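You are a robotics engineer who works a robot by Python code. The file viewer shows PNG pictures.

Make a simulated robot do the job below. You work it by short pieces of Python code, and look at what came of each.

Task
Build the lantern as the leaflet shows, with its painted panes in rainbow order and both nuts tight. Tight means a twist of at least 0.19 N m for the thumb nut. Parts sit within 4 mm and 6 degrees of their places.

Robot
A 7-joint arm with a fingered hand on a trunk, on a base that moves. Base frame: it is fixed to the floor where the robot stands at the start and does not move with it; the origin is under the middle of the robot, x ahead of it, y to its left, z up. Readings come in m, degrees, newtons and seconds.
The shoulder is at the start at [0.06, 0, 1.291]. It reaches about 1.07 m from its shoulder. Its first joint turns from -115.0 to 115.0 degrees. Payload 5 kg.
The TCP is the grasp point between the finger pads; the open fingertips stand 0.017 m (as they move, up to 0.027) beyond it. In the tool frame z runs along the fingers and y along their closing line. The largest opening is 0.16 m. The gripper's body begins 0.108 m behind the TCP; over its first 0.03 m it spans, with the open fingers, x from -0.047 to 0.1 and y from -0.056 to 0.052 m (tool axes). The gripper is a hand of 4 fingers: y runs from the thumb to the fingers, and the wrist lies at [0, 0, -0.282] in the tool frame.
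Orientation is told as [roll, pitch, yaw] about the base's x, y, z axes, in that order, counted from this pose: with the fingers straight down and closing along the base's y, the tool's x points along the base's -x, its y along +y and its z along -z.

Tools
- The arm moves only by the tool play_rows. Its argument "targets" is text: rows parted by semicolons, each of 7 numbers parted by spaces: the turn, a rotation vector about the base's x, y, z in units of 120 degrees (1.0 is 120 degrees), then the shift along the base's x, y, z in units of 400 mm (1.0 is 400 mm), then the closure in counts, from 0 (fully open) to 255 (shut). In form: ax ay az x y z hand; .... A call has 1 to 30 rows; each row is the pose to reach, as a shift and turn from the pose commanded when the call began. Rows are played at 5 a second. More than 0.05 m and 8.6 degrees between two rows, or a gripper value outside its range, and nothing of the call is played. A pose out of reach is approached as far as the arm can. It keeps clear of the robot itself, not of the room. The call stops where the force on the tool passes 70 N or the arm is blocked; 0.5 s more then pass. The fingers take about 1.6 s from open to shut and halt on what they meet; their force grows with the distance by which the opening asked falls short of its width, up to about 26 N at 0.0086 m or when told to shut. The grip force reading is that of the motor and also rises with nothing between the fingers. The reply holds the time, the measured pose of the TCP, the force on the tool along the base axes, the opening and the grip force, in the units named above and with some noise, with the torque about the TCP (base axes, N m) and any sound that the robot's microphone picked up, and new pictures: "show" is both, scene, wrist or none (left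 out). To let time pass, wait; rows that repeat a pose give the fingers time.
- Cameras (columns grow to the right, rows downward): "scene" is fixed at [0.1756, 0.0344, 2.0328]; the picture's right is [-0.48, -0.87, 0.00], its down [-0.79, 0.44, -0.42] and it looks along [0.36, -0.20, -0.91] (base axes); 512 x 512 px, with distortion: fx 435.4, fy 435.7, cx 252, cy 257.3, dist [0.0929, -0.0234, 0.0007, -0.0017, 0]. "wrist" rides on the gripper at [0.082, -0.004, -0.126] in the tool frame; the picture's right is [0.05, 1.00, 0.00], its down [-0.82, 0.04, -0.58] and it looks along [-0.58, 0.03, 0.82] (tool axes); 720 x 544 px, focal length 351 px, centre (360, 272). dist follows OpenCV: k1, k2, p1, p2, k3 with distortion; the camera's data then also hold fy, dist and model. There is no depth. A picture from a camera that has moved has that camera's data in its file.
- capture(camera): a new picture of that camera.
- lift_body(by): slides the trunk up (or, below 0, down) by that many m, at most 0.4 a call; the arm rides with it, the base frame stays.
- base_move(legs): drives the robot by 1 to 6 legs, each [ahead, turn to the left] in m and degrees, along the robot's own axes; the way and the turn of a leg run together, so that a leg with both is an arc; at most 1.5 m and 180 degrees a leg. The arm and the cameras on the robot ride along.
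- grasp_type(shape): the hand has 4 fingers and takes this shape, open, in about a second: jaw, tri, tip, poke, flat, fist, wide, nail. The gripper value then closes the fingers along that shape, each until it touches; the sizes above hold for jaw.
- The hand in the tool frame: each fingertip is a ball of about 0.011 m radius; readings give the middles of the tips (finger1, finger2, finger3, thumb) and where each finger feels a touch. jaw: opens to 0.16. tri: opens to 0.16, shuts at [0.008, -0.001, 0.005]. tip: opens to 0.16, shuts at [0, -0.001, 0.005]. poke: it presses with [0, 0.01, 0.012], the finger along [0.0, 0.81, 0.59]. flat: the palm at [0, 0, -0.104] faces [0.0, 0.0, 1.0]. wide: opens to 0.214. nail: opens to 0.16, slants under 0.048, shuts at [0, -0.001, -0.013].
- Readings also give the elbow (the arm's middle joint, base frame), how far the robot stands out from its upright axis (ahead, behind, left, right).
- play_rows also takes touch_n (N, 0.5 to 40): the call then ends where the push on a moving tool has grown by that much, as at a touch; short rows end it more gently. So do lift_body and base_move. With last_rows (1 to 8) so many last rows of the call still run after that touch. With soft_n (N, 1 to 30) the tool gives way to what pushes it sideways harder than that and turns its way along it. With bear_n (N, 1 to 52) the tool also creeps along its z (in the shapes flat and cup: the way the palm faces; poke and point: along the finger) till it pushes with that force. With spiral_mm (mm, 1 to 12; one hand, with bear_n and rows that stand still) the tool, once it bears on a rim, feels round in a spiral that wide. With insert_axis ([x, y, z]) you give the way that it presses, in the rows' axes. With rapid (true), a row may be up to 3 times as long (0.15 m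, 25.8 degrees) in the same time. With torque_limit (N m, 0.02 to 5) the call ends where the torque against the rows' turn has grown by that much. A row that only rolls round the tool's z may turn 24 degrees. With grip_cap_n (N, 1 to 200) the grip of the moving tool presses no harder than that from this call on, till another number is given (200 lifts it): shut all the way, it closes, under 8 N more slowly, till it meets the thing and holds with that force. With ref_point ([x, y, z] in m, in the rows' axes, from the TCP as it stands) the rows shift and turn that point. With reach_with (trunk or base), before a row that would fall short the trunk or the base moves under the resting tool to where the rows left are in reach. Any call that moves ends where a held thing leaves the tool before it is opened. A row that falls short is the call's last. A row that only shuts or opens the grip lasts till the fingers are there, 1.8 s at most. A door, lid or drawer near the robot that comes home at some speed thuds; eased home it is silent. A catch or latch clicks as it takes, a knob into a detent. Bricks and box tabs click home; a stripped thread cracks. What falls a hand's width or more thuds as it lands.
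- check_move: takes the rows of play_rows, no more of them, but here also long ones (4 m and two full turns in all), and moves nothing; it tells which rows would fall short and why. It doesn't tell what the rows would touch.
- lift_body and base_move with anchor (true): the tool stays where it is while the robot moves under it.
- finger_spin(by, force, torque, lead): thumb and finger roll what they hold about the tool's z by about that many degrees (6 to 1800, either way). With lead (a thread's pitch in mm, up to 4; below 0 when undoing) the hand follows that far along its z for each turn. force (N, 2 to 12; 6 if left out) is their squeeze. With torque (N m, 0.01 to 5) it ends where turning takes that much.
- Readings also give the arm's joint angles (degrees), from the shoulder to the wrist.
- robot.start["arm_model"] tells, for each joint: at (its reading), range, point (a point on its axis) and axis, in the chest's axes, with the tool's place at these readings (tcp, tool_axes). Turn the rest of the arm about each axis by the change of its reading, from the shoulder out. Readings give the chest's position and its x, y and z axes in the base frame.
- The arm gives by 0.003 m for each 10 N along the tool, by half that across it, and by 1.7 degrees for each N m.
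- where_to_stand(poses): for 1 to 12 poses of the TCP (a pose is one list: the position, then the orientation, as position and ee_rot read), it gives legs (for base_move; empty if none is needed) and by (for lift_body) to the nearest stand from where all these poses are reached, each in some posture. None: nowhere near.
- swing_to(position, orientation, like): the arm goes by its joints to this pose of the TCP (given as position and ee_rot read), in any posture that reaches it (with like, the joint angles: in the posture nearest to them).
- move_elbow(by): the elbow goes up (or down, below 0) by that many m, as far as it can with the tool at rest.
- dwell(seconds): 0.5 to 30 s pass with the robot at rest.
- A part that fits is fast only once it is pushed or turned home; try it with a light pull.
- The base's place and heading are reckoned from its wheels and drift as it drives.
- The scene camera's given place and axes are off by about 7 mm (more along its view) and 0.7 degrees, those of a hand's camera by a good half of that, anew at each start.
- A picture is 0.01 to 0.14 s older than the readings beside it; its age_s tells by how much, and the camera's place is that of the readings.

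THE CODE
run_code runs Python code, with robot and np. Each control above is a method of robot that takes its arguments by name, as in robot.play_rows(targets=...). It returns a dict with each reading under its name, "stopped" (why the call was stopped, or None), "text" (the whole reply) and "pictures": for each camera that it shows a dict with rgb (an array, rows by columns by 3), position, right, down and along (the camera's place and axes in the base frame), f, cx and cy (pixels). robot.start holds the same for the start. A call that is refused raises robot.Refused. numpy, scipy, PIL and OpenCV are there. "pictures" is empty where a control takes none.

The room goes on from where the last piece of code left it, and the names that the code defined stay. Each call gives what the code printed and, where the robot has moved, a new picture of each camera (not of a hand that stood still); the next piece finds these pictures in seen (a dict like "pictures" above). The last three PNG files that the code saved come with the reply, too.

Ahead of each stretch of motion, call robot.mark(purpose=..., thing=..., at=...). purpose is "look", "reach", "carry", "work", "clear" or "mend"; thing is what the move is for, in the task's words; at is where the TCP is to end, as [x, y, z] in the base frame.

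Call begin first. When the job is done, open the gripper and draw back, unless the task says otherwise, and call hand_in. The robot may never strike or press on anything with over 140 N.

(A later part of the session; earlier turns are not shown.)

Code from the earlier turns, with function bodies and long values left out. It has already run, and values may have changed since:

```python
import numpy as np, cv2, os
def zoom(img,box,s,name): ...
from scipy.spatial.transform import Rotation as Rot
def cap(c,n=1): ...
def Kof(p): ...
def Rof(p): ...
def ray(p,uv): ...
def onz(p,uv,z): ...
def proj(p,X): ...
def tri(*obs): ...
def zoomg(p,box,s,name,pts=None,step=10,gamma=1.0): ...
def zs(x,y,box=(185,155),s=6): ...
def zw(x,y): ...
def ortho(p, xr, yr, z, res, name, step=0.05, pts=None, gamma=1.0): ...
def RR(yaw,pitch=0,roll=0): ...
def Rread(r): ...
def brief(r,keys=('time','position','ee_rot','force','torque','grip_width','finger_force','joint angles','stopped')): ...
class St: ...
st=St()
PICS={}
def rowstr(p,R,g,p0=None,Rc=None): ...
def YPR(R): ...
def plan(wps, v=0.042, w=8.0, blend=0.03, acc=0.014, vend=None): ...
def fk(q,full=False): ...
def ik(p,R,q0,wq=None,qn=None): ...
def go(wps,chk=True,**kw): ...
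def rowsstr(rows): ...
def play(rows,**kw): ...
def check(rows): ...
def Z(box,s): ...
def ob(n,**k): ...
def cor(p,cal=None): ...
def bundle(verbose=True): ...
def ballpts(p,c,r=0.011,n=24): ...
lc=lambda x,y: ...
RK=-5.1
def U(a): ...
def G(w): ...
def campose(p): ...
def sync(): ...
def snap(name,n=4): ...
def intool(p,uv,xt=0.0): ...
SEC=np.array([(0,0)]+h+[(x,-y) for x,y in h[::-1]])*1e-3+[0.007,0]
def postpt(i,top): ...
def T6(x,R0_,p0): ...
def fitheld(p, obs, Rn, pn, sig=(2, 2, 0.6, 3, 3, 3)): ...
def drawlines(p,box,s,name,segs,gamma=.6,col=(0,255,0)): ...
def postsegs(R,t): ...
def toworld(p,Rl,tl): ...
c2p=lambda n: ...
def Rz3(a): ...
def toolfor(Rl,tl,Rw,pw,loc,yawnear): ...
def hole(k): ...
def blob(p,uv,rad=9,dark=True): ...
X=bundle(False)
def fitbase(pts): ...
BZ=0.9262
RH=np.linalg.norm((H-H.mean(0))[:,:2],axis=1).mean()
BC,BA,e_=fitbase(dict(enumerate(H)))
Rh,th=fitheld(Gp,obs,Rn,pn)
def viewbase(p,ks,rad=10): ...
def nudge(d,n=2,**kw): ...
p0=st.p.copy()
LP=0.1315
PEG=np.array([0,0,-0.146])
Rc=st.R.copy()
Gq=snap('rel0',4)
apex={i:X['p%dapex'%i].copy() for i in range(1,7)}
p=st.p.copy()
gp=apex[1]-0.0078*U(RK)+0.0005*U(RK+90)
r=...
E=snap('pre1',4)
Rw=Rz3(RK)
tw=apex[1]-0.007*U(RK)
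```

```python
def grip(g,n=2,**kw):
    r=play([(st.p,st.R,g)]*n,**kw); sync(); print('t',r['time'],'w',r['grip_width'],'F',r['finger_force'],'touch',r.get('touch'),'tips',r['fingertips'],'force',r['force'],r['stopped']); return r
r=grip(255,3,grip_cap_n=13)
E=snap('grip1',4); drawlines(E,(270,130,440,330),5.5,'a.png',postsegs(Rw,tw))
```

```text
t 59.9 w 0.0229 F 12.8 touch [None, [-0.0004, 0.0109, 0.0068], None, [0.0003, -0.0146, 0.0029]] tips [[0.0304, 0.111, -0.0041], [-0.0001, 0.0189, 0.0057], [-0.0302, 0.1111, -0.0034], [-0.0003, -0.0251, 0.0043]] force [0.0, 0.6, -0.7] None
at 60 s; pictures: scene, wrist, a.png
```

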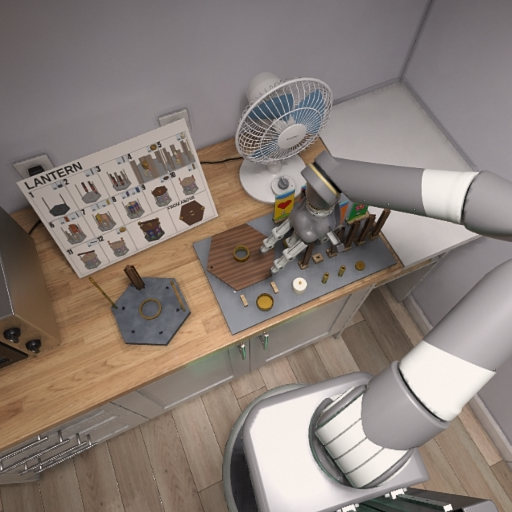

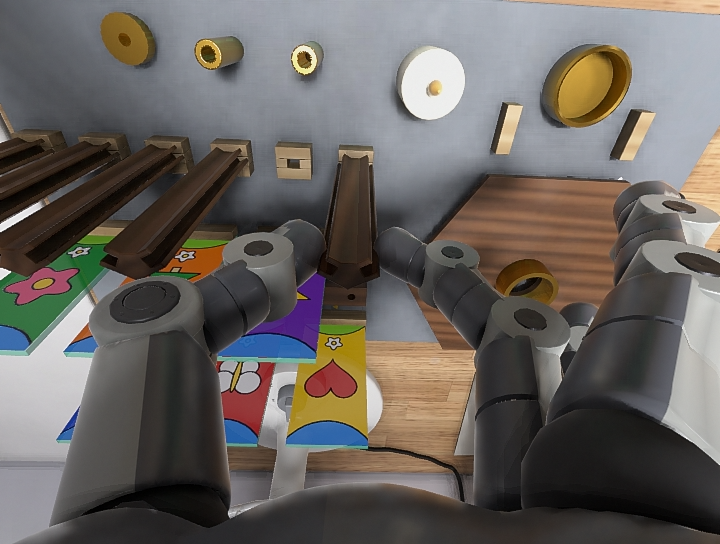

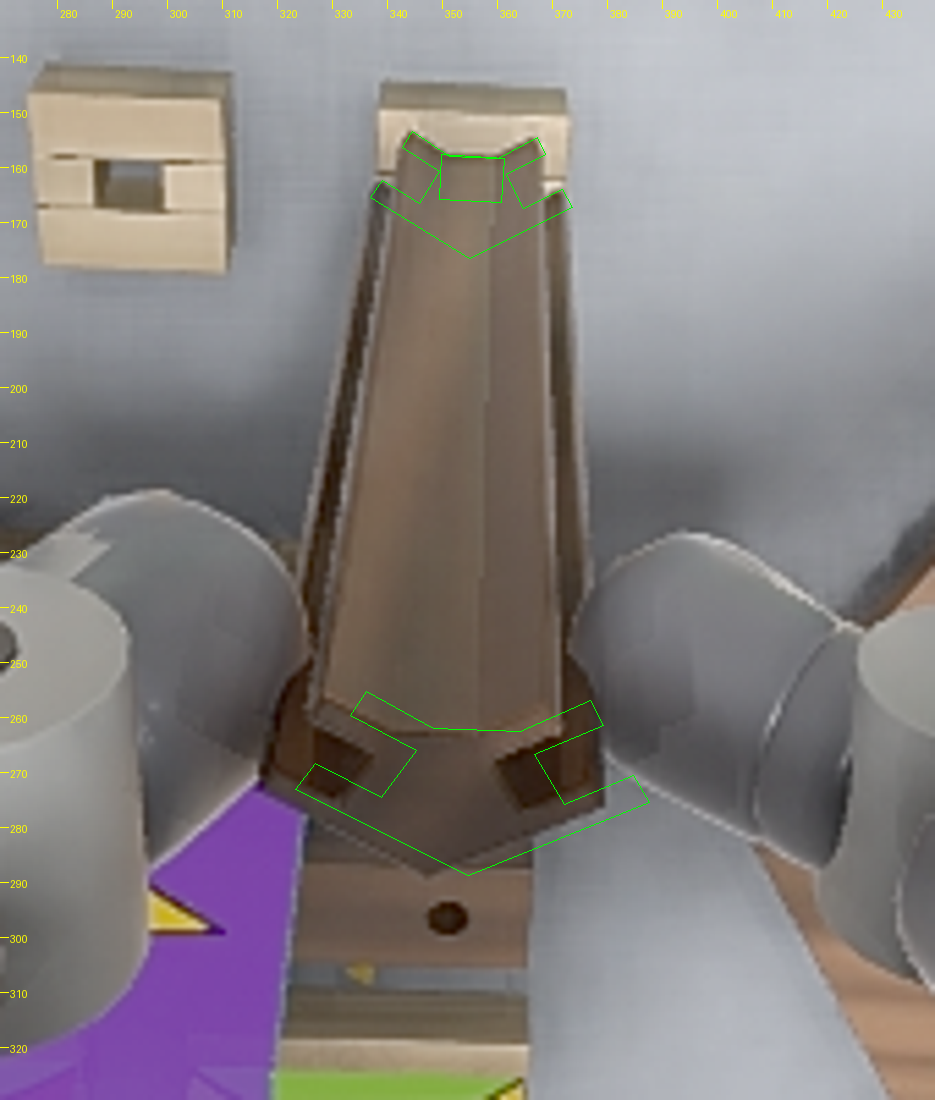

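```python
from scipy.ndimage import gaussian_filter, map_coordinates
from scipy.optimize import minimize
from matplotlib.path import Path as MPath
```

```text
Traceback (most recent call last):
  File "code43", line 4, in <module>
    from matplotlib.path import Path as MPath
ModuleNotFoundError: No module named 'matplotlib'
at 60 s; pictures: none, as the robot has not moved
```

```python
from scipy.ndimage import gaussian_filter, map_coordinates
from scipy.optimize import minimize
def inpoly(P,poly):
    x,y=P[...,0],P[...,1];ins=np.zeros(x.shape,bool)
    for (x1,y1),(x2,y2) in zip(poly,np.roll(poly,-1,0)):
        if y1!=y2: ins^=((y1>y)!=(y2>y))&(x<(x2-x1)*(y-y1)/(y2-y1)+x1)
    return ins
def prismedges(poly,L,step=0.0008,vstep=0.003):
    P=[];T=[];n=len(poly)
    for i in range(n):
        a,b=poly[i],poly[(i+1)%n];l=np.linalg.norm(b-a);m=max(int(l/step),2)
        for z in (0,-L):
            for t in (np.arange(m)+.5)/m: P.append(np.r_[a+(b-a)*t,z]);T.append(np.r_[(b-a)/l,0])
        for z in np.arange(-vstep/2,-L,-vstep): P.append(np.r_[a,z]);T.append([0,0,1.])
    return np.array(P),np.array(T)
def pj(q,W):
    Xc=(W-q['position'])@Rof(q); return np.stack([q['f']*Xc[...,0]/Xc[...,2]+q['cx'],q['f']*Xc[...,1]/Xc[...,2]+q['cy']],-1)
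def edgefit(p,poly,L,Rw,tw,sig=(2,2,.5,2,2,3),occl=True,n=40,step=0.0008,keep=None,verbose=True):
    q=cor(p);P,T=prismedges(poly,L,step)
    cl=Rw.T@(q['position']-tw); d=cl-P; d/=np.linalg.norm(d,axis=1)[:,None]
    s=np.r_[np.arange(0.0006,0.02,0.0004),np.arange(0.02,0.16,0.001)]; Q=P[:,None]+d[:,None]*s[None,:,None]
    vis=~(inpoly(Q,poly)&(Q[...,2]<0)&(Q[...,2]>-L)).any(1)
    if occl and p.get('tips') is not None:
        W=P@Rw.T+tw; dw=d@Rw.T
        for i in (1,3):
            c=p['tcp']+p['Rt']@np.array(p['tips'][i]); t=((c-W)*dw).sum(1); vis&=~((np.linalg.norm(W+dw*t[:,None]-c,axis=1)<0.0125)&(t>-0.004))
    if keep is not None: vis&=keep(P)
    P,T=P[vis],T[vis]
    img=np.sqrt(p['rgb'].astype(np.float32)/255); out=None; rng=np.random.default_rng(0); sig=np.array(sig,float)
    W=P@Rw.T+tw; t2=pj(q,W+(T@Rw.T)*1e-4)-pj(q,W); t2/=np.linalg.norm(t2,axis=1)[:,None]; nr=np.c_[-t2[:,1],t2[:,0]]
    sm=gaussian_filter(img,(0.7,0.7,0)); gy,gx=np.gradient(sm,axis=(0,1))
    # profile of edge strength along each normal
    off=np.arange(-25,25.01,0.25); uv0=pj(q,W); UV=uv0[:,None]+nr[:,None]*off[None,:,None]
    prof=np.zeros(UV.shape[:2])
    for c in range(3):
        prof+=(map_coordinates(gx[...,c],[UV[...,1],UV[...,0]],order=3,mode='nearest')*nr[:,:1]+map_coordinates(gy[...,c],[UV[...,1],UV[...,0]],order=3,mode='nearest')*nr[:,1:])**2
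    prof=np.sqrt(prof); prof=np.log1p(prof/0.015); ar=np.arange(len(P))
    def score(x,pr):
        R,t=T6(x,Rw,tw); o=((pj(q,P@R.T+t)-uv0)*nr).sum(1); k=np.clip((o+25)*4,0,len(off)-1.001); i=k.astype(int); f=k-i
        return -(pr[ar,i]*(1-f)+pr[ar,i+1]*f).sum()+1.0*((x/sig)**2).sum()
    pb=gaussian_filter(prof,(0,5)); cand=rng.normal(size=(3000,6))*sig*.8; cand[0]=0
    sc=np.array([score(x,pb) for x in cand]); res=[]
    for x in cand[np.argsort(sc)[:6]]:
        x=minimize(score,x,args=(pb,),method='Powell',options={'xtol':1e-2,'ftol':1e-4,'direc':np.diag(sig*.2)}).x
        m=minimize(score,x,args=(prof,),method='Nelder-Mead',options={'xatol':5e-3,'fatol':1e-2,'initial_simplex':np.vstack([x,x+np.diag(sig*.12)]),'maxfev':1500}); res.append((m.fun,m.x))
    res.sort(key=lambda a:a[0])
    if verbose: print('edgefit',res[0][1].round(2),[round(a[0]) for a in res],len(P))
    return T6(res[0][1],Rw,tw)
def totool(p,Rw,tw): return p['Rt'].T@Rw,p['Rt'].T@(tw-p['tcp'])
def postsegs(R,t):
    top=np.c_[SEC,np.zeros(len(SEC))];top=np.vstack([top,top[:1]])
    return [a@R.T+t for a in (top,top-[0,0,LP])]
import time;t0=time.time()
Rf,tf=edgefit(E,SEC,LP,Rw,tw);print(time.time()-t0)
drawlines(E,(300,140,400,300),6.5,'a.png',postsegs(Rf,tf)); Rh,th=totool(E,Rf,tf); print(th)
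Q=PICS['rel0']; R1,t1=edgefit(Q,SEC,LP,Rz3(BA),hole(0)+[0,0,LP],sig=(2,2,1.5,2,2,3)); print(t1,t1-R1[:,2]*LP,hole(0))
drawlines(Q,(300,140,400,320),6,'b.png',postsegs(R1,t1))
```

```text
edgefit [-0.15 -3.06  0.62  1.12  0.16  0.31] [-924, -924, -924, -924, -924, -924] 570
2.6468889713287354
[-0.0008 -0.0022 -0.0113]
edgefit [-0.53 -1.83 -0.21  0.15 -0.05  2.05] [-818, -818, -818, -818, -818, -818] 410
[0.6974 0.0853 1.0575] [0.6975 0.0857 0.926 ] [0.698  0.0872 0.9262]
at 60 s; pictures: a.png, b.png
```

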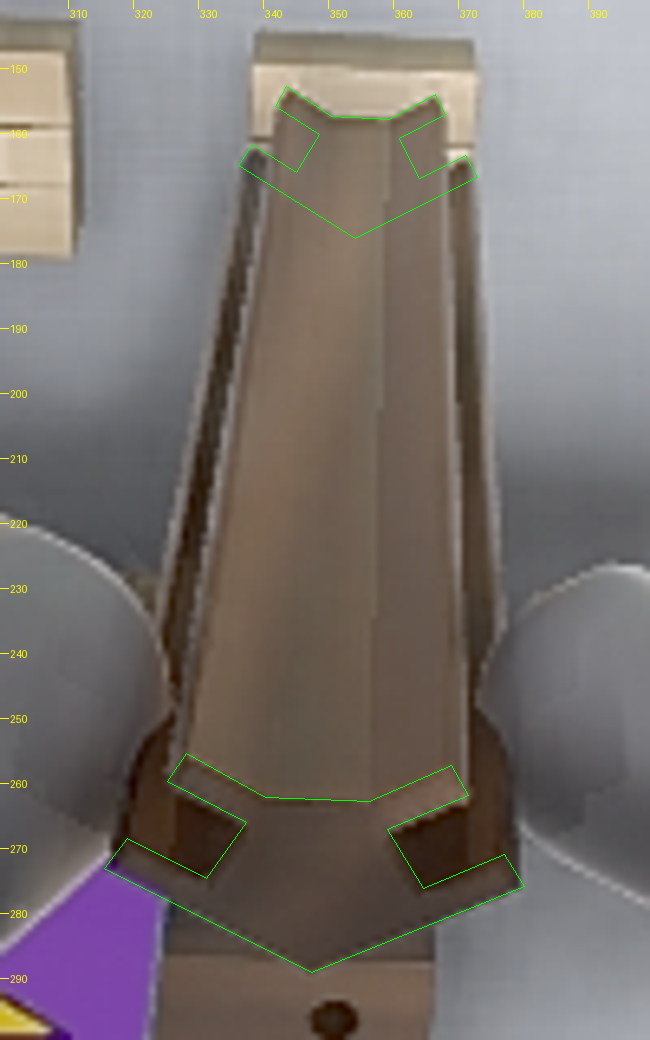

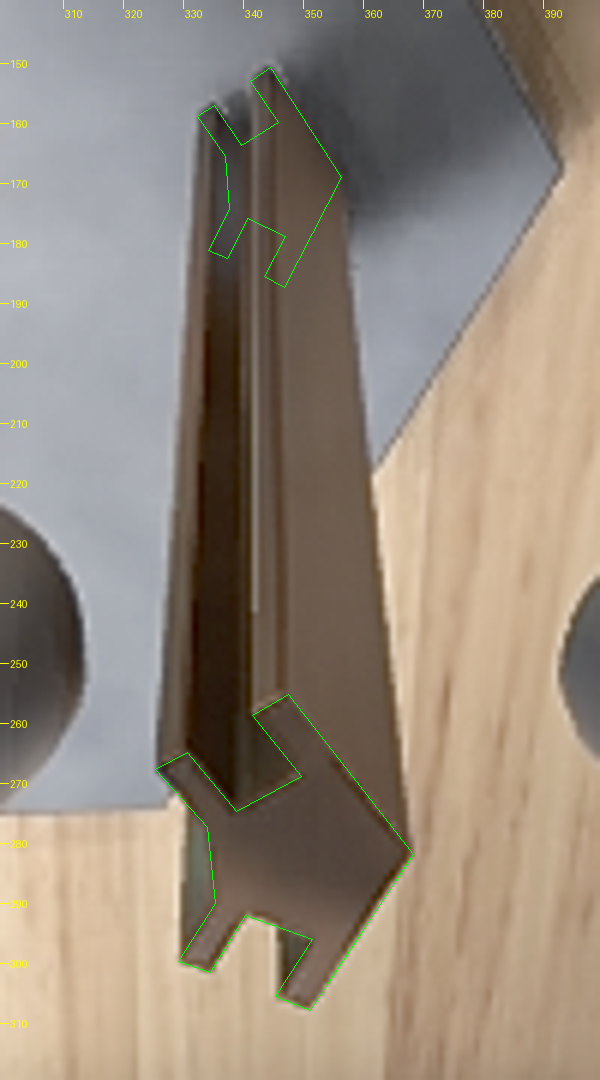

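```python
BC=np.array([0.6265,0.0892,BZ]); BA=-2.0
def overhole(k,h,yawnear,c=None,a=None):
    c=BC if c is None else c; a=BA if a is None else a
    return toolfor(Rh,th,Rz3(a+60*k),c+RH*U(a+60*k)+[0,0,h],PEG,yawnear)
def measpost(name,k,ks,box=(290,130,410,310),sig=(2,2,.4,2,2,3)):
    global Rh,th
    p=snap(name,4); c,a=viewbase(p,ks,12)
    Rf,tf=edgefit(p,SEC,LP,*toworld(p,Rh,th),sig=sig); Rh,th=totool(p,Rf,tf)
    dd=Rf@PEG+tf-(c+RH*U(a+60*k)); print('peg-hole mm',(dd*1e3).round(1),'rot',Rot.from_matrix(Rf@Rz3(a+60*k).T).as_rotvec(degrees=True).round(1),'top in hand',(th*1e3).round(1))
    drawlines(p,box,5.5,'a.png',postsegs(Rf,tf)); return c,a,dd
pt,e=overhole(4,0.025,238); p=st.p.copy()
robot.mark(purpose='carry',thing='post into the hole by the near rod',at=list(pt-[0,0,.039]))
wps=[(p+[0,0,0.03],None,255),([p[0],p[1]+0.005,1.19],355,255),([0.635,-0.04,1.19],255,255),([pt[0]+0.006,pt[1]+0.008,1.18],e,255),(pt,e,255)]
r=go(wps,blend=[0.005,0.07,0.04,0.03],acc=0.010,w=8.4); sync(); brief(r); print((st.p-pt)*1e3)
c,a,dd=measpost('over4',4,[1,2,3,5])
```

```text
{'time': 64.8, 'position': [0.5917, 0.0301, 1.0872], 'ee_rot': [-0.9, -0.4, -122.2], 'force': [0.6, 0.4, -0.5], 'torque': [-0.02, 0.01, -0.1], 'grip_width': 0.0228, 'finger_force': 12.3, 'joint angles': [13.8, 39.5, 59.6, 112.2, -59.0, 63.5, 68.8], 'stopped': None}
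[0.9758 1.1414 1.9833]
base [0.6252 0.0895 0.9262] -0.4 err 2.51 shift [-1.3  0.3  0. ]
edgefit [-0.14  0.29  0.5  -0.7  -0.22 -0.58] [-1248, -1248, -1248, -1248, -1248, -1248] 567
peg-hole mm [-1.1  2.3 27.5] rot [ 0.2  0.8 -2.2] top in hand [ -0.6  -1.9 -11.8]
at 65 s; pictures: scene, wrist, a.png
```

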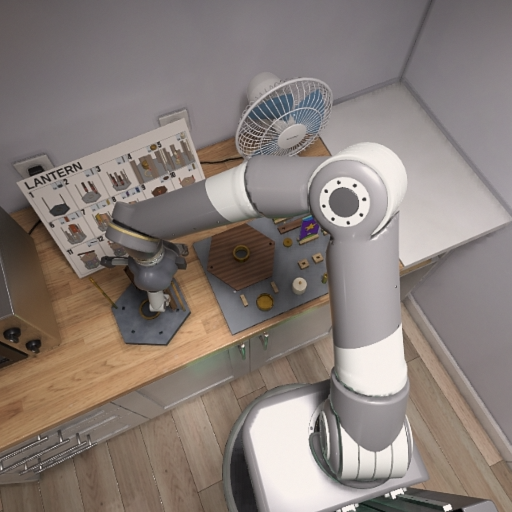

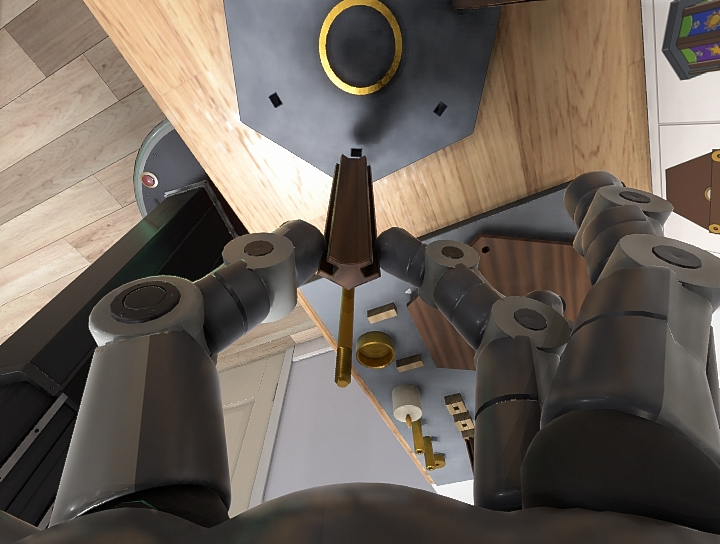

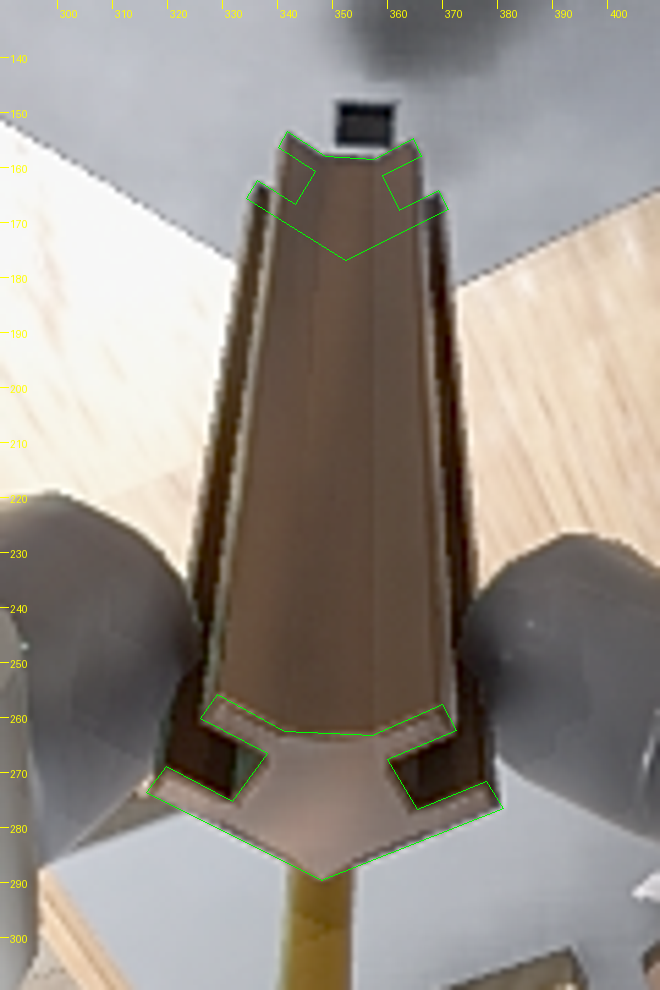

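```python
def viewbase(p,ks,rad=10):
    q=cor(p);pts={}
    for k in ks:
        uv=proj(q,hole(k))[0]
        if not(rad+3<uv[0]<717-rad and rad+3<uv[1]<500): continue
        try: b=blob(p,uv,rad); b=blob(p,b,rad)
        except Exception: continue
        pts[k]=onz(q,b,BZ)
    d={k:v-hole(k) for k,v in pts.items()}; m=np.mean(list(d.values()),0)
    print('holes',{k:(v[:2]*1e3).round(1).tolist() for k,v in d.items()}); return BC+m,BA
P=PICS['over4']; c,a=viewbase(P,[3,5],12); print(onz(cor(P),(290+365/5.5-.5,130+124/5.5-.5),BZ)-hole(4))
zoomg(P,(322,335,362,400),10,'b.png',gamma=.8)
pt,e=overhole(4,0.0045,238,c,a)
r=go([(pt,e,255)],acc=0.008); sync(); brief(r); print((st.p-pt)*1e3)
c,a,dd=measpost('near4',4,[3,5])
```

```text
holes {3: [-0.4, -0.8], 5: [0.0, -1.0]}
[-0.0002 -0.0009  0.    ]
{'time': 65.8, 'position': [0.5902, 0.0274, 1.0635], 'ee_rot': [-0.5, -0.2, -121.8], 'force': [-0.4, 0.1, -0.2], 'torque': [0.0, -0.02, -0.02], 'grip_width': 0.0212, 'finger_force': 12.5, 'joint angles': [12.6, 40.8, 57.4, 113.7, -60.6, 60.1, 71.2], 'stopped': None}
[-1.1981 -0.8658 -1.7964]
holes {3: [-0.0, 0.0], 5: [-0.3, 1.8]}
edgefit [-0.17  1.54  0.02 -1.53  0.08  0.48] [-1197, -1197, -1197, -1197, -1197, -1197] 568
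peg-hole mm [-3.8 -1.2  2.8] rot [0.8 1.6 0.5] top in hand [ -0.5  -0.4 -11.8]
at 66 s; pictures: scene, wrist, b.png, a.png
```

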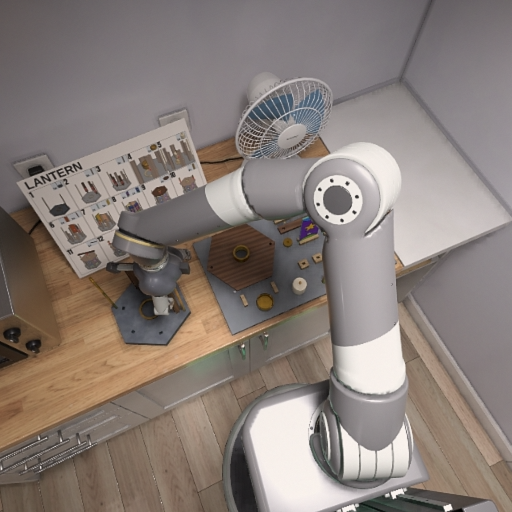

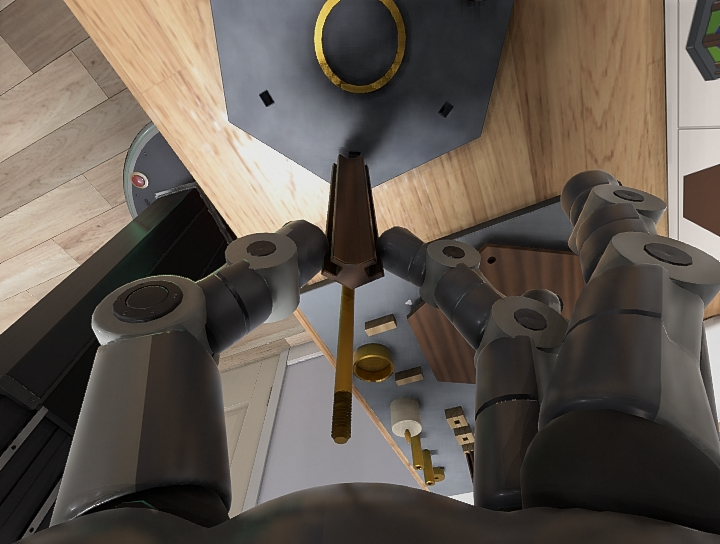

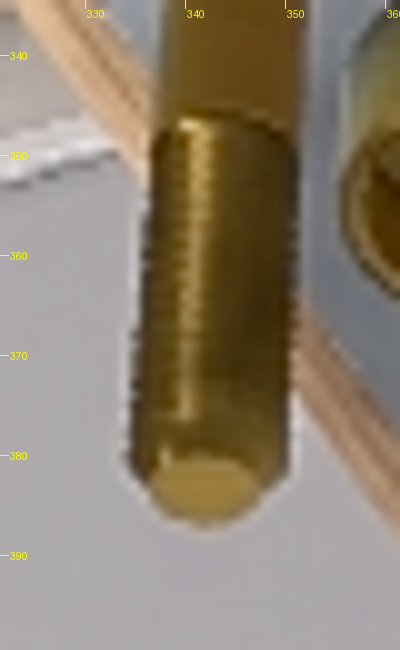

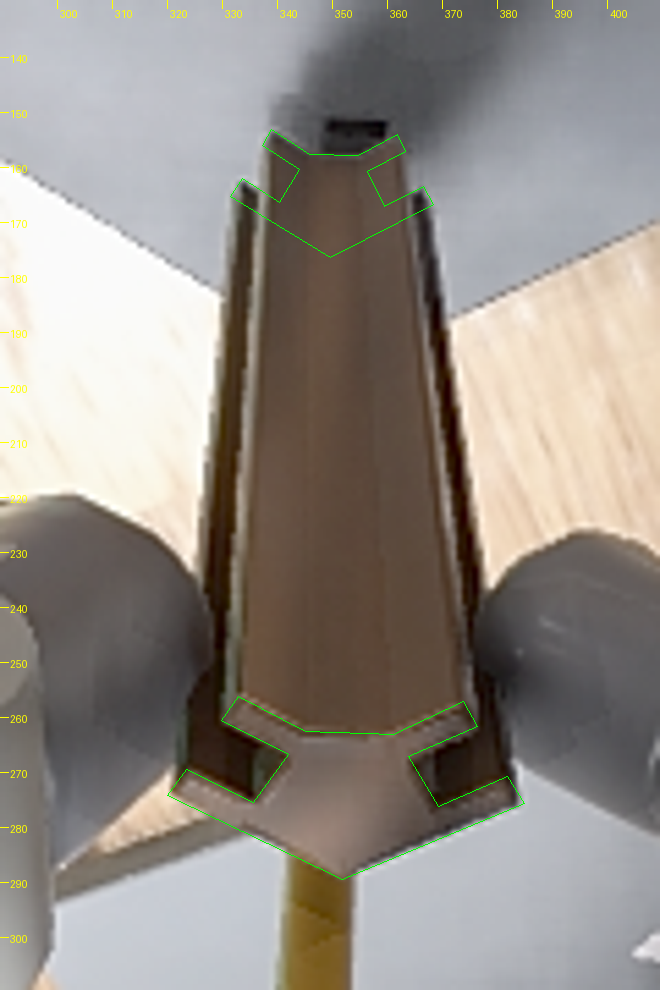

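```python
print(r['fingertips'],r['touch'])
def holefit(p,k,c0=None,rng=4):
    # slide the hole's rectangle over the picture, on the plate's plane; score by edge contrast
    q=cor(p); h=hole(k) if c0 is None else c0; ur,ut=U(BA+60*k),U(BA+60*k+90); g=gaussian_filter(np.log(p['rgb'].astype(float).mean(2)+8),0.5)
    A_,B_=0.0033,0.00455; e=0.0006; t=np.linspace(-.8,.8,7)
    def ring(a,b): return np.vstack([np.outer(np.full(7,s*a),ur)+np.outer(t*B_,ut) for s in(1,-1)]+[np.outer(t*A_,ur)+np.outer(np.full(7,s*b),ut) for s in(1,-1)])
    I,O=ring(A_-e,B_-e),ring(A_+e,B_+e); d=np.arange(-rng,rng+.01,.1)*1e-3; D=np.array([[x,y,0] for x in d for y in d])
    def smp(Pp): uv=pj(q,h+D[:,None]+Pp[None]); return map_coordinates(g,[uv[...,1],uv[...,0]],order=1,mode='nearest')
    s=np.tanh((smp(O)-smp(I))/0.7).mean(1); i=s.argmax(); return D[i],s[i]
def viewbase(p,ks,rad=10):
    q=cor(p);d={}
    for k in ks:
        uv=proj(q,hole(k))[0]
        if not(10<uv[0]<710 and 10<uv[1]<500): continue
        v,s=holefit(p,k); print(' hole',k,(v[:2]*1e3).round(1),round(s,2),end=';')
        if s>0.3: d[k]=v
    print(); return BC+np.mean(list(d.values()),0),BA
P=PICS['near4']; c,a=viewbase(P,[3,5]); viewbase(PICS['over4'],[3,4,5])
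Rf,tf=toworld(P,Rh,th); print((Rf@PEG+tf-c-RH*U(a+240))*1e3)
e_=onz(cor(P),(354.2,151.5),BZ)+0.0033*U(a+240); print((e_-hole(4))*1e3)
```

```text
[[0.0301, 0.0948, 0.0054], [-0.0001, 0.0199, 0.0058], [-0.0298, 0.0945, 0.006], [-0.0007, -0.0229, 0.0024]] [None, [-0.0003, 0.0118, 0.0056], None, [0.0001, -0.0148, 0.0041]]
 hole 3 [-0.1  0. ] 0.96; hole 5 [-0.2  0.3] 0.76;
 hole 3 [-0.5 -0.8] 0.96; hole 4 [-0.4 -0.8] 0.92; hole 5 [ 0.  -1.1] 0.81;
[-3.8647 -0.472   2.797 ]
[-0.2583  0.0724  0.    ]
at 66 s; pictures: none, as the robot has not moved
```

```python
pt,e=overhole(4,0.0035,238,c,a)
r=play([(pt,RR(*e),255)]*2); sync(); brief(r); print((st.p-pt)*1e3,r['touch'])
c,a,dd=measpost('near4',4,[3,5])
```

```text
{'time': 66.6, 'position': [0.5897, 0.0305, 1.0649], 'ee_rot': [1.6, 0.4, -122.1], 'force': [-0.5, 1.3, 0.4], 'torque': [0.0, 0.01, -0.02], 'grip_width': 0.0212, 'finger_force': 13.5, 'joint angles': [11.7, 39.5, 57.0, 115.0, -61.6, 58.2, 74.6], 'stopped': None}
[0.5352 0.1373 2.635 ] [None, [-0.0002, 0.0116, 0.0064], None, [-0.0004, -0.0136, 0.0043]]
 hole 3 [-0.5 -0.7] 0.95; hole 5 [ 0.4 -0.9] 0.83;
edgefit [ 0.    0.    0.02 -0.01 -0.07 -0.05] [-1196, -1196, -1196, -1196, -1196, -1196] 567
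peg-hole mm [1.2 1.5 6.1] rot [ 0.2 -0.3 -0. ] top in hand [ -0.5  -0.4 -11.8]
at 67 s; pictures: scene, wrist, a.png
```

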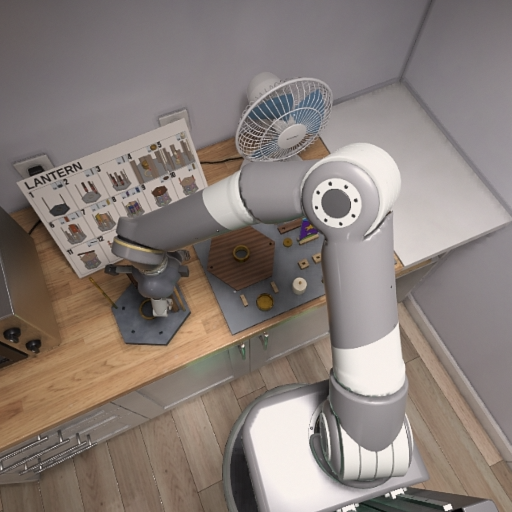

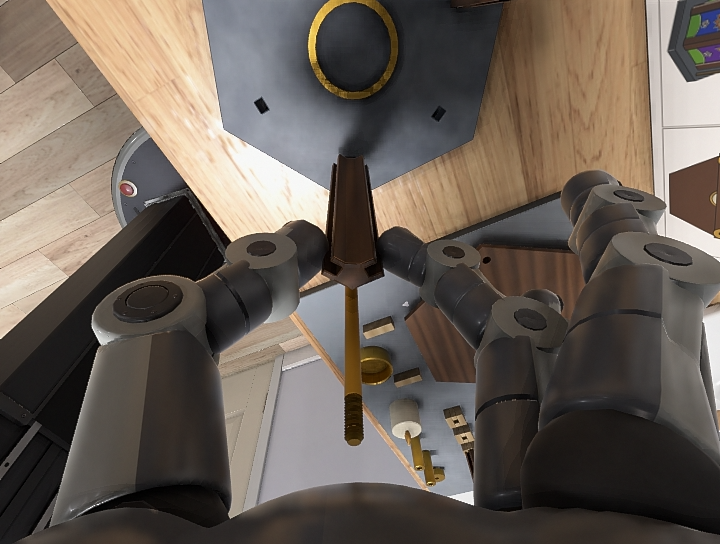

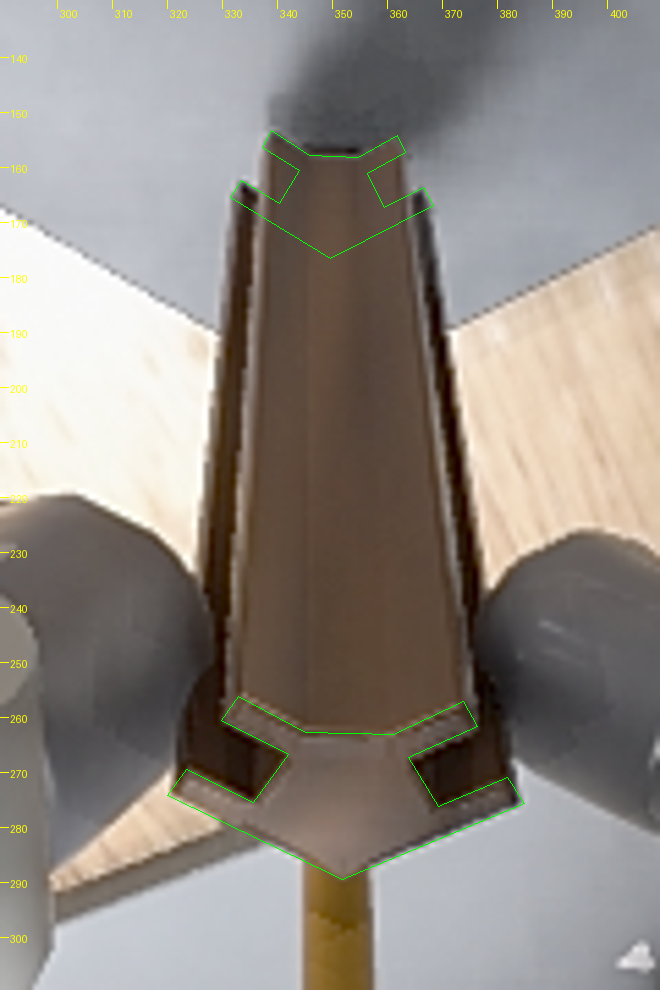

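```python
r=nudge([0,0,-2.2],2)
c,a,dd=measpost('near4',4,[3,5])
```

```text
asked [ 0.   0.  -2.2] moved [-1.2  0.  -5. ] [11.6, 39.6, 56.7, 115.2, -61.8, 57.8, 74.9] [0.9, -0.4, 0.7] None
 hole 3 [-0.5 -0.4] 0.95; hole 5 [-0.4  0.1] 0.76;
edgefit [ 0.  0.  0.  0.  0. -0.] [-1188, -1188, -1188, -1188, -1188, -1187] 567
peg-hole mm [0.4 0.9 1.1] rot [ 0.2 -0.3  0. ] top in hand [ -0.5  -0.4 -11.8]
at 67 s; pictures: scene, wrist, a.png
```

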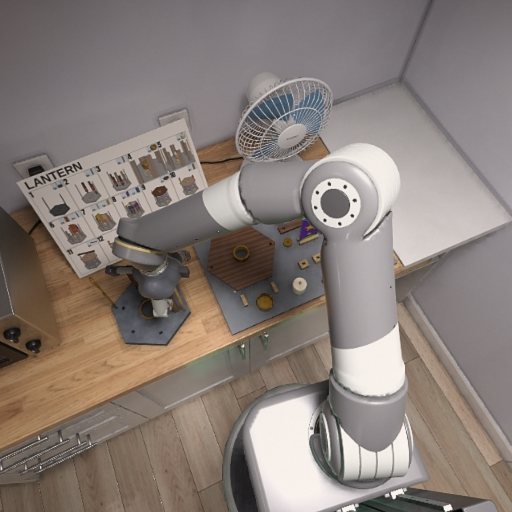

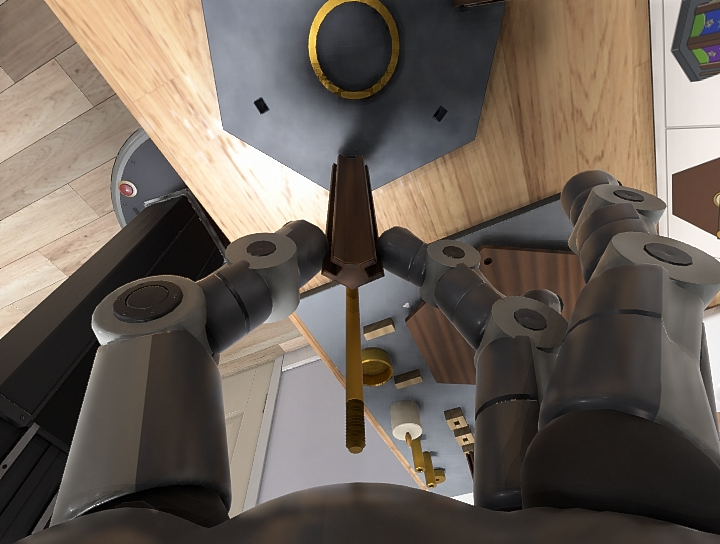

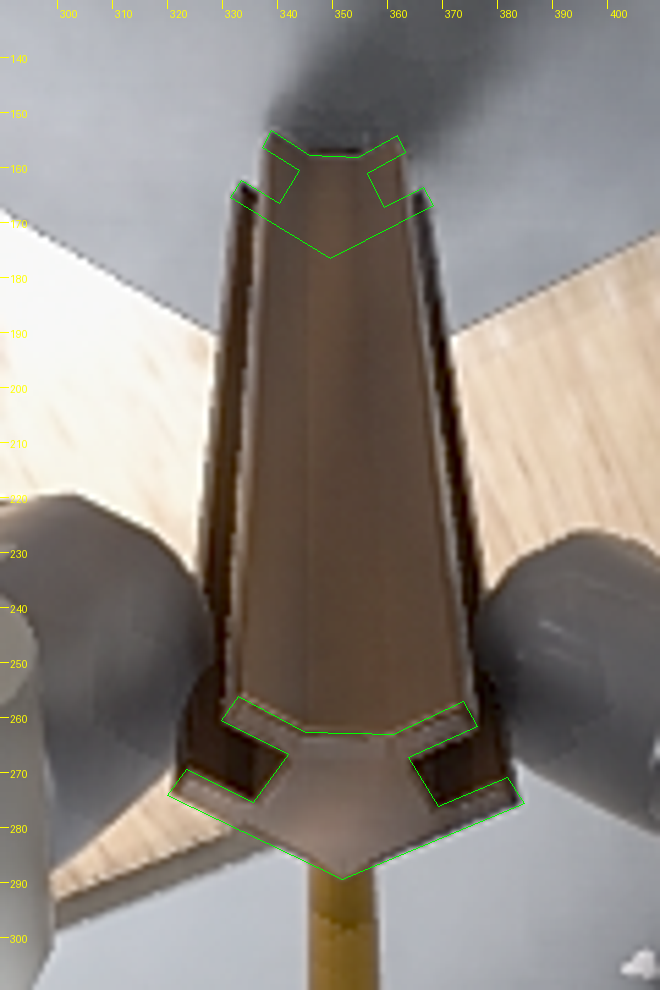

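```python
for q in ([11.7,39.5,57.0,115.0,-61.6,58.2,74.6],[11.6,39.6,56.7,115.2,-61.8,57.8,74.9]): print(fk(q)[0])
print(r['chest position'],r['trunk travel left (down, up)'])
def insert(dxy,depth,step=0.003,tn=3.5):
    p0=st.p.copy(); p=p0+np.r_[dxy[:2],0]; Rc=st.R.copy(); n=int(np.ceil(depth/step))
    rows=[(p-[0,0,0.0003],Rc,st.g)]+[(p-[0,0,depth*i/n],Rc,st.g) for i in range(1,n+1)]
    r=play(rows,touch_n=tn); sync(); print('moved',((st.p-p0)*1e3).round(1),r['force'],r['finger_force'],r['stopped'],r.get('sound')); return r
r=insert(-dd*0.8,0.02)
c,a,dd=measpost('in4',4,[3,5])
```

```text
[0.5901 0.0306 1.0638]
[0.5898 0.0295 1.0612]
[0.073, -0.1231, 1.2915] [-0.901, 0.089]
moved [  1.1   1.9 -13.4] [2.5, 4.2, -1.5] 13.2 stopped in row 8: the force on the tool changed by as much as was asked; the commanded pose now lies on the row's line, as far along as the tool got None
 hole 3 [-1.4 -0.5] 0.97; hole 5 [-0.5 -1.1] 0.84;
edgefit [ 4.22 -1.51 -1.    0.66 -0.3   0.76] [-926, -926, -926, -926, -926, -917] 549
peg-hole mm [ -0.1  -0.8 -13.3] rot [-0.4 -0.9  0.8] top in hand [ -4.7  -1.9 -10.9]
at 70 s; pictures: scene, wrist, a.png
```

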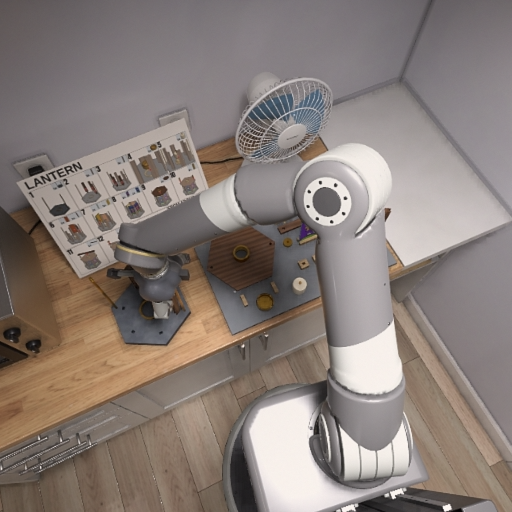

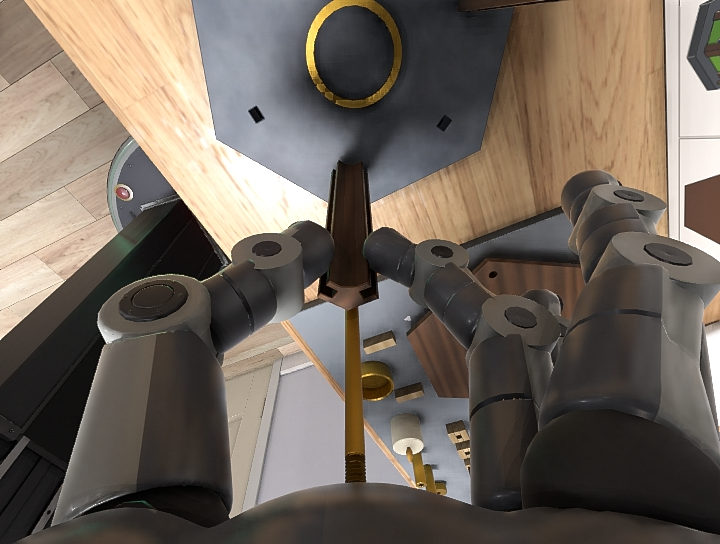

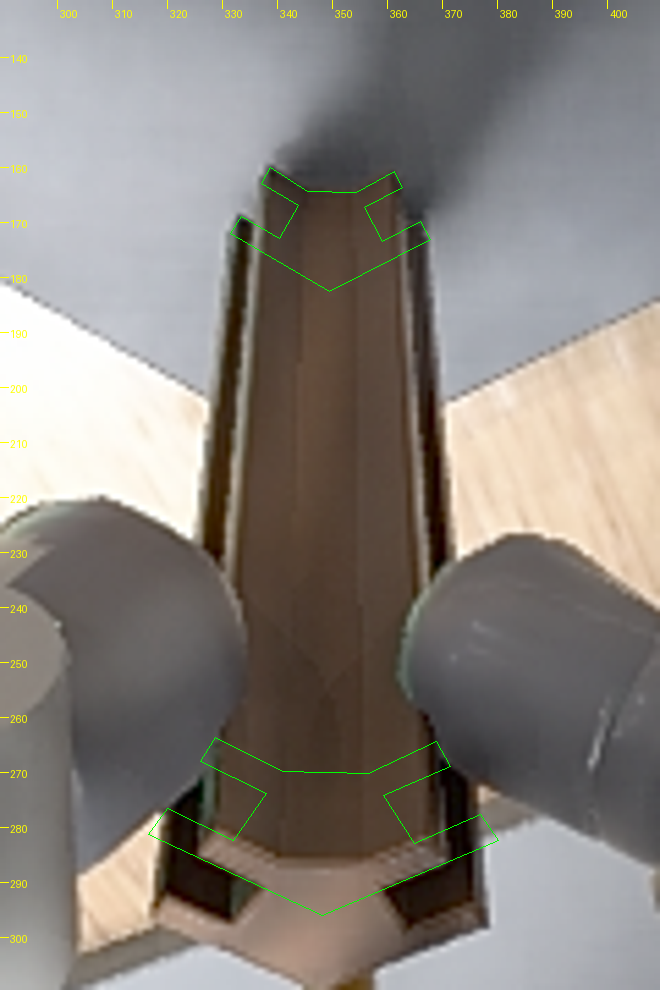

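```python
robot.mark(purpose='clear',thing='post in the hole by the near rod',at=list(st.p))
r=grip(G(0.046),2)
P=snap('rel4',4); c,a=viewbase(P,[3,5])
R1,t1=edgefit(P,SEC,LP,Rz3(BA+240),c+RH*U(a+240)+[0,0,LP],sig=(5,3,2,2,3,3)); print(t1,t1-R1[:,2]*LP-(c+RH*U(a+240)))
drawlines(P,(290,130,410,330),5.5,'a.png',postsegs(R1,t1))
```

```text
t 71.7 w 0.0481 F 0.0 touch None tips [[0.0299, 0.1178, -0.0093], [0.0007, 0.0338, 0.0061], [-0.03, 0.1184, -0.0102], [-0.0002, -0.0359, 0.0039]] force [-0.4, -0.5, 0.3] None
 hole 3 [-0.4 -0.1] 0.97; hole 5 [ 0.2 -0.3] 0.76;
edgefit [-0.63 -0.51  2.47  0.16  0.05  0.25] [-1255, -1255, -1255, -1255, -1255, -1255] 587
[0.5886 0.0294 1.0602] [0.0003 0.0007 0.0025]
at 72 s; pictures: scene, wrist, a.png
```

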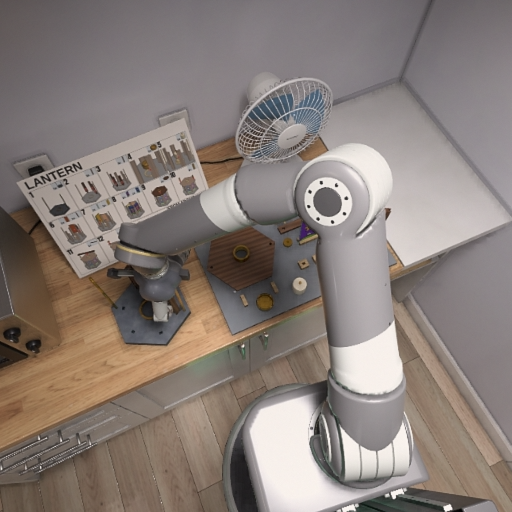

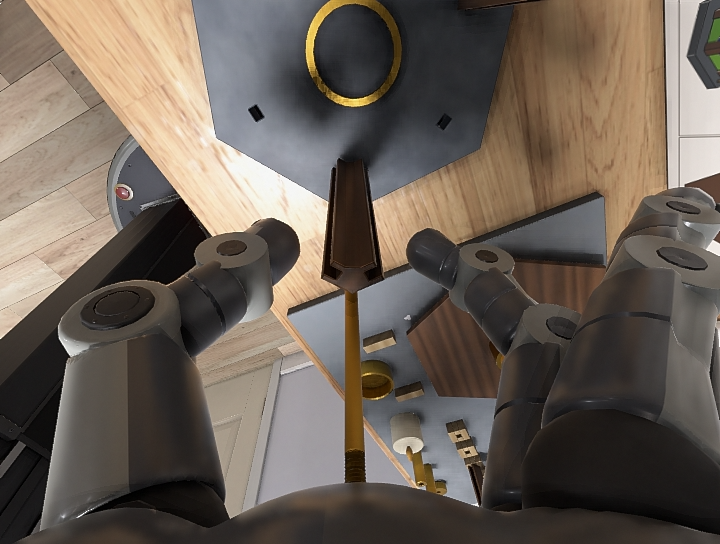

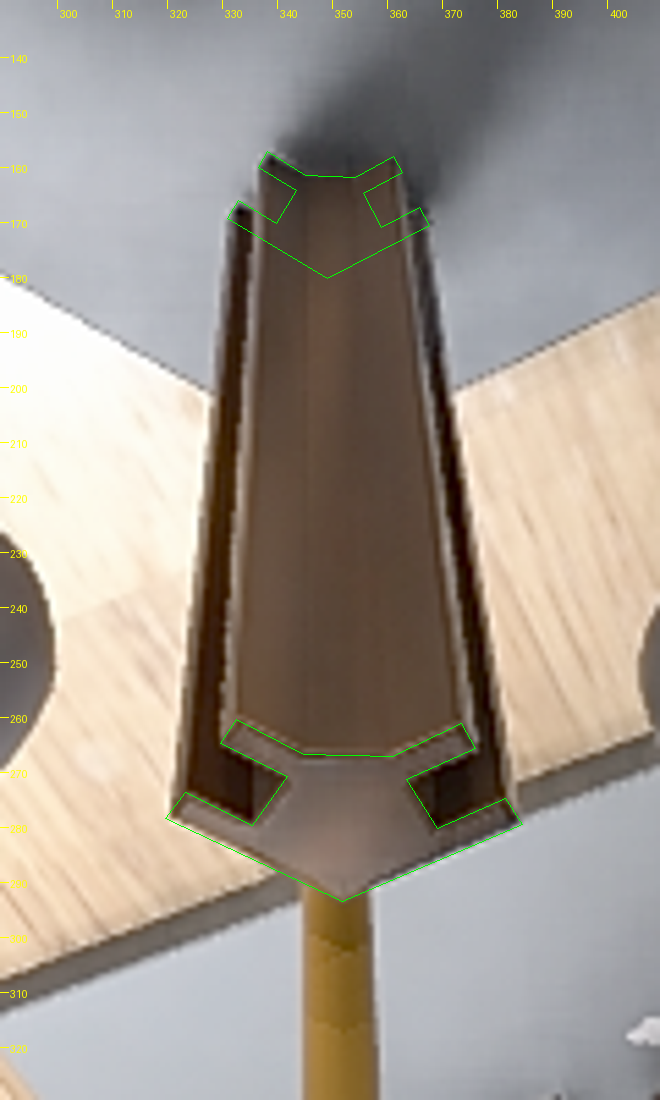

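```python
R2,t2=edgefit(PICS['pre1'],SEC,LP,Rz3(RK),apex[1]-0.007*U(RK),sig=(2,2,3,2,3,3))
R1,t1=edgefit(P,SEC,LP,Rz3(BA+240),c+RH*U(a+240)+[0,0,LP],sig=(2,2,3,2,3,3))
R3,t3=edgefit(PICS['rel0'],SEC,LP,Rz3(BA),hole(0)+[0,0,LP],sig=(2,2,3,2,2,3))
print(t1,t2,t3,st.p)
print(r['text'])
zoomg(cap('scene',6),(110,255,200,350),10,'b.png')
```

```text
edgefit [-0.7   0.1   1.97  0.09 -0.15  0.09] [-1024, -1024, -1024, -1024, -1024, -1024] 587
edgefit [-0.67 -0.51  2.53  0.17  0.04  0.24] [-1255, -1255, -1255, -1255, -1255, -1255] 587
edgefit [-0.16 -1.35 -0.16  0.22 -0.03  1.84] [-831, -831, -831, -831, -831, -831] 410
[0.5886 0.0295 1.0602] [ 0.5383 -0.3307  1.0672] [0.6974 0.0854 1.0575] [0.5903 0.0307 1.0475]
time: 71.7
position: [0.5908, 0.032, 1.0477]
ee_rot: [1.6, 0.5, -122.1]
force: [-0.4, -0.5, 0.3]
mean force: [0.91, 1.67, 0.22]
torque: [-0.02, 0.01, 0.01]
grip_width: 0.0481
finger_force: 0.0
shape: tip
fingertips: [[0.0299, 0.1178, -0.0093], [0.0007, 0.0338, 0.0061], [-0.03, 0.1184, -0.0102], [-0.0002, -0.0359, 0.0039]]
joint angles: [10.1, 40.9, 54.8, 115.3, -62.9, 55.9, 76.6]
elbow: [0.3922, -0.2139, 1.5695]
joints allow a turn about the tool's z of: [220.0, -250.0]
trunk travel left (down, up): [-0.901, 0.089]
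robot x, y, heading: [0.074, -0.1222, -13.4]
stands out: [0.608, 0.302, 0.376, 0.345]
chest position: [0.0728, -0.1253, 1.2917]
chest axes: [[0.973, -0.2308, -0.0001], [0.2308, 0.973, -0.0001], [0.0001, 0.0001, 1.0]]
at 72 s; pictures: b.png
```

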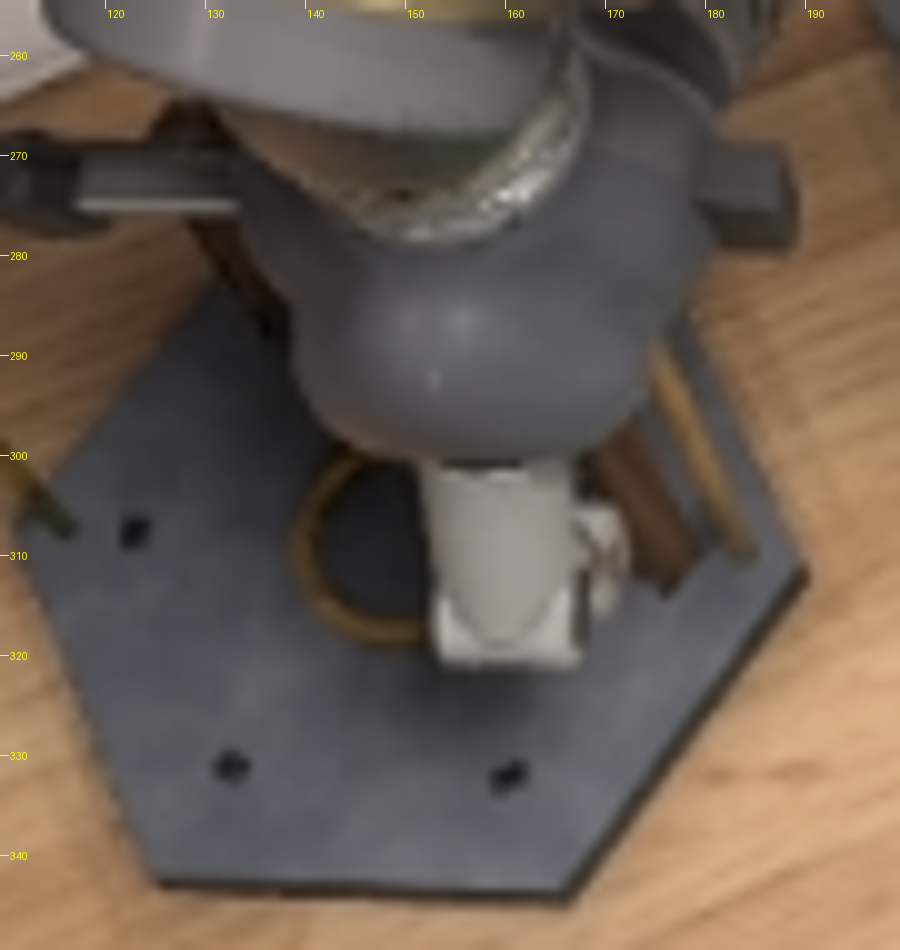

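```python
def reachpost(i,mode,wps_pre,blend,name):
    global Rw,tw,gp
    if mode=='rad': gp=apex[i]-0.0066*U(RK)+0.0013*U(RK); yaw=270+RK; w=0.034
    else: gp=apex[i]-0.0060*U(RK)+0.0017*U(RK+90); yaw=360+RK; w=0.046
    gp[2]=1.055
    robot.mark(purpose='reach',thing=name,at=list(gp))
    r=go(wps_pre+[([gp[0],gp[1],1.14],yaw,G(w)),(gp,yaw,G(w))],blend=blend+[0.04],acc=0.012,w=11); sync(); brief(r)
    E=snap('pre%d'%i+'_',4); Rw,tw=edgefit(E,SEC,LP,Rz3(RK),apex[i]-0.007*U(RK),sig=(2,2,.2,.5,.5,1.5))
    d=tw-(apex[i]-0.007*U(RK)); d[2]=0; gp=gp+d; print('hand - target',((st.p-gp)*1e3).round(1),'tool',(st.R.T@(st.p-gp)*1e3).round(1))
    drawlines(E,(280,130,420,320),5,'a.png',postsegs(Rw,tw))
p=st.p.copy()
reachpost(4,'rad',[([p[0]+0.002,p[1]+0.003,1.20],238,G(0.046)),([0.55,-0.25,1.18],258,G(0.034))],[0.03,0.08],'post for the back right hole')
```

```text
{'time': 76.3, 'position': [0.5277, -0.463, 1.0558], 'ee_rot': [-0.1, -0.3, -95.1], 'force': [-0.1, -0.8, -0.5], 'torque': [-0.01, 0.02, 0.0], 'grip_width': 0.0348, 'finger_force': 0.0, 'joint angles': [71.1, 46.6, 59.4, 109.4, -67.6, 64.3, -12.9], 'stopped': None}
edgefit [ 0.18 -1.34  0.07  0.58  0.09  0.51] [-581, -581, -581, -581, -581, -581] 410
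hand - target [-0.7 -0.1  0.2] tool [-0.2 -0.7 -0.2]
at 76 s; pictures: scene, wrist, a.png
```

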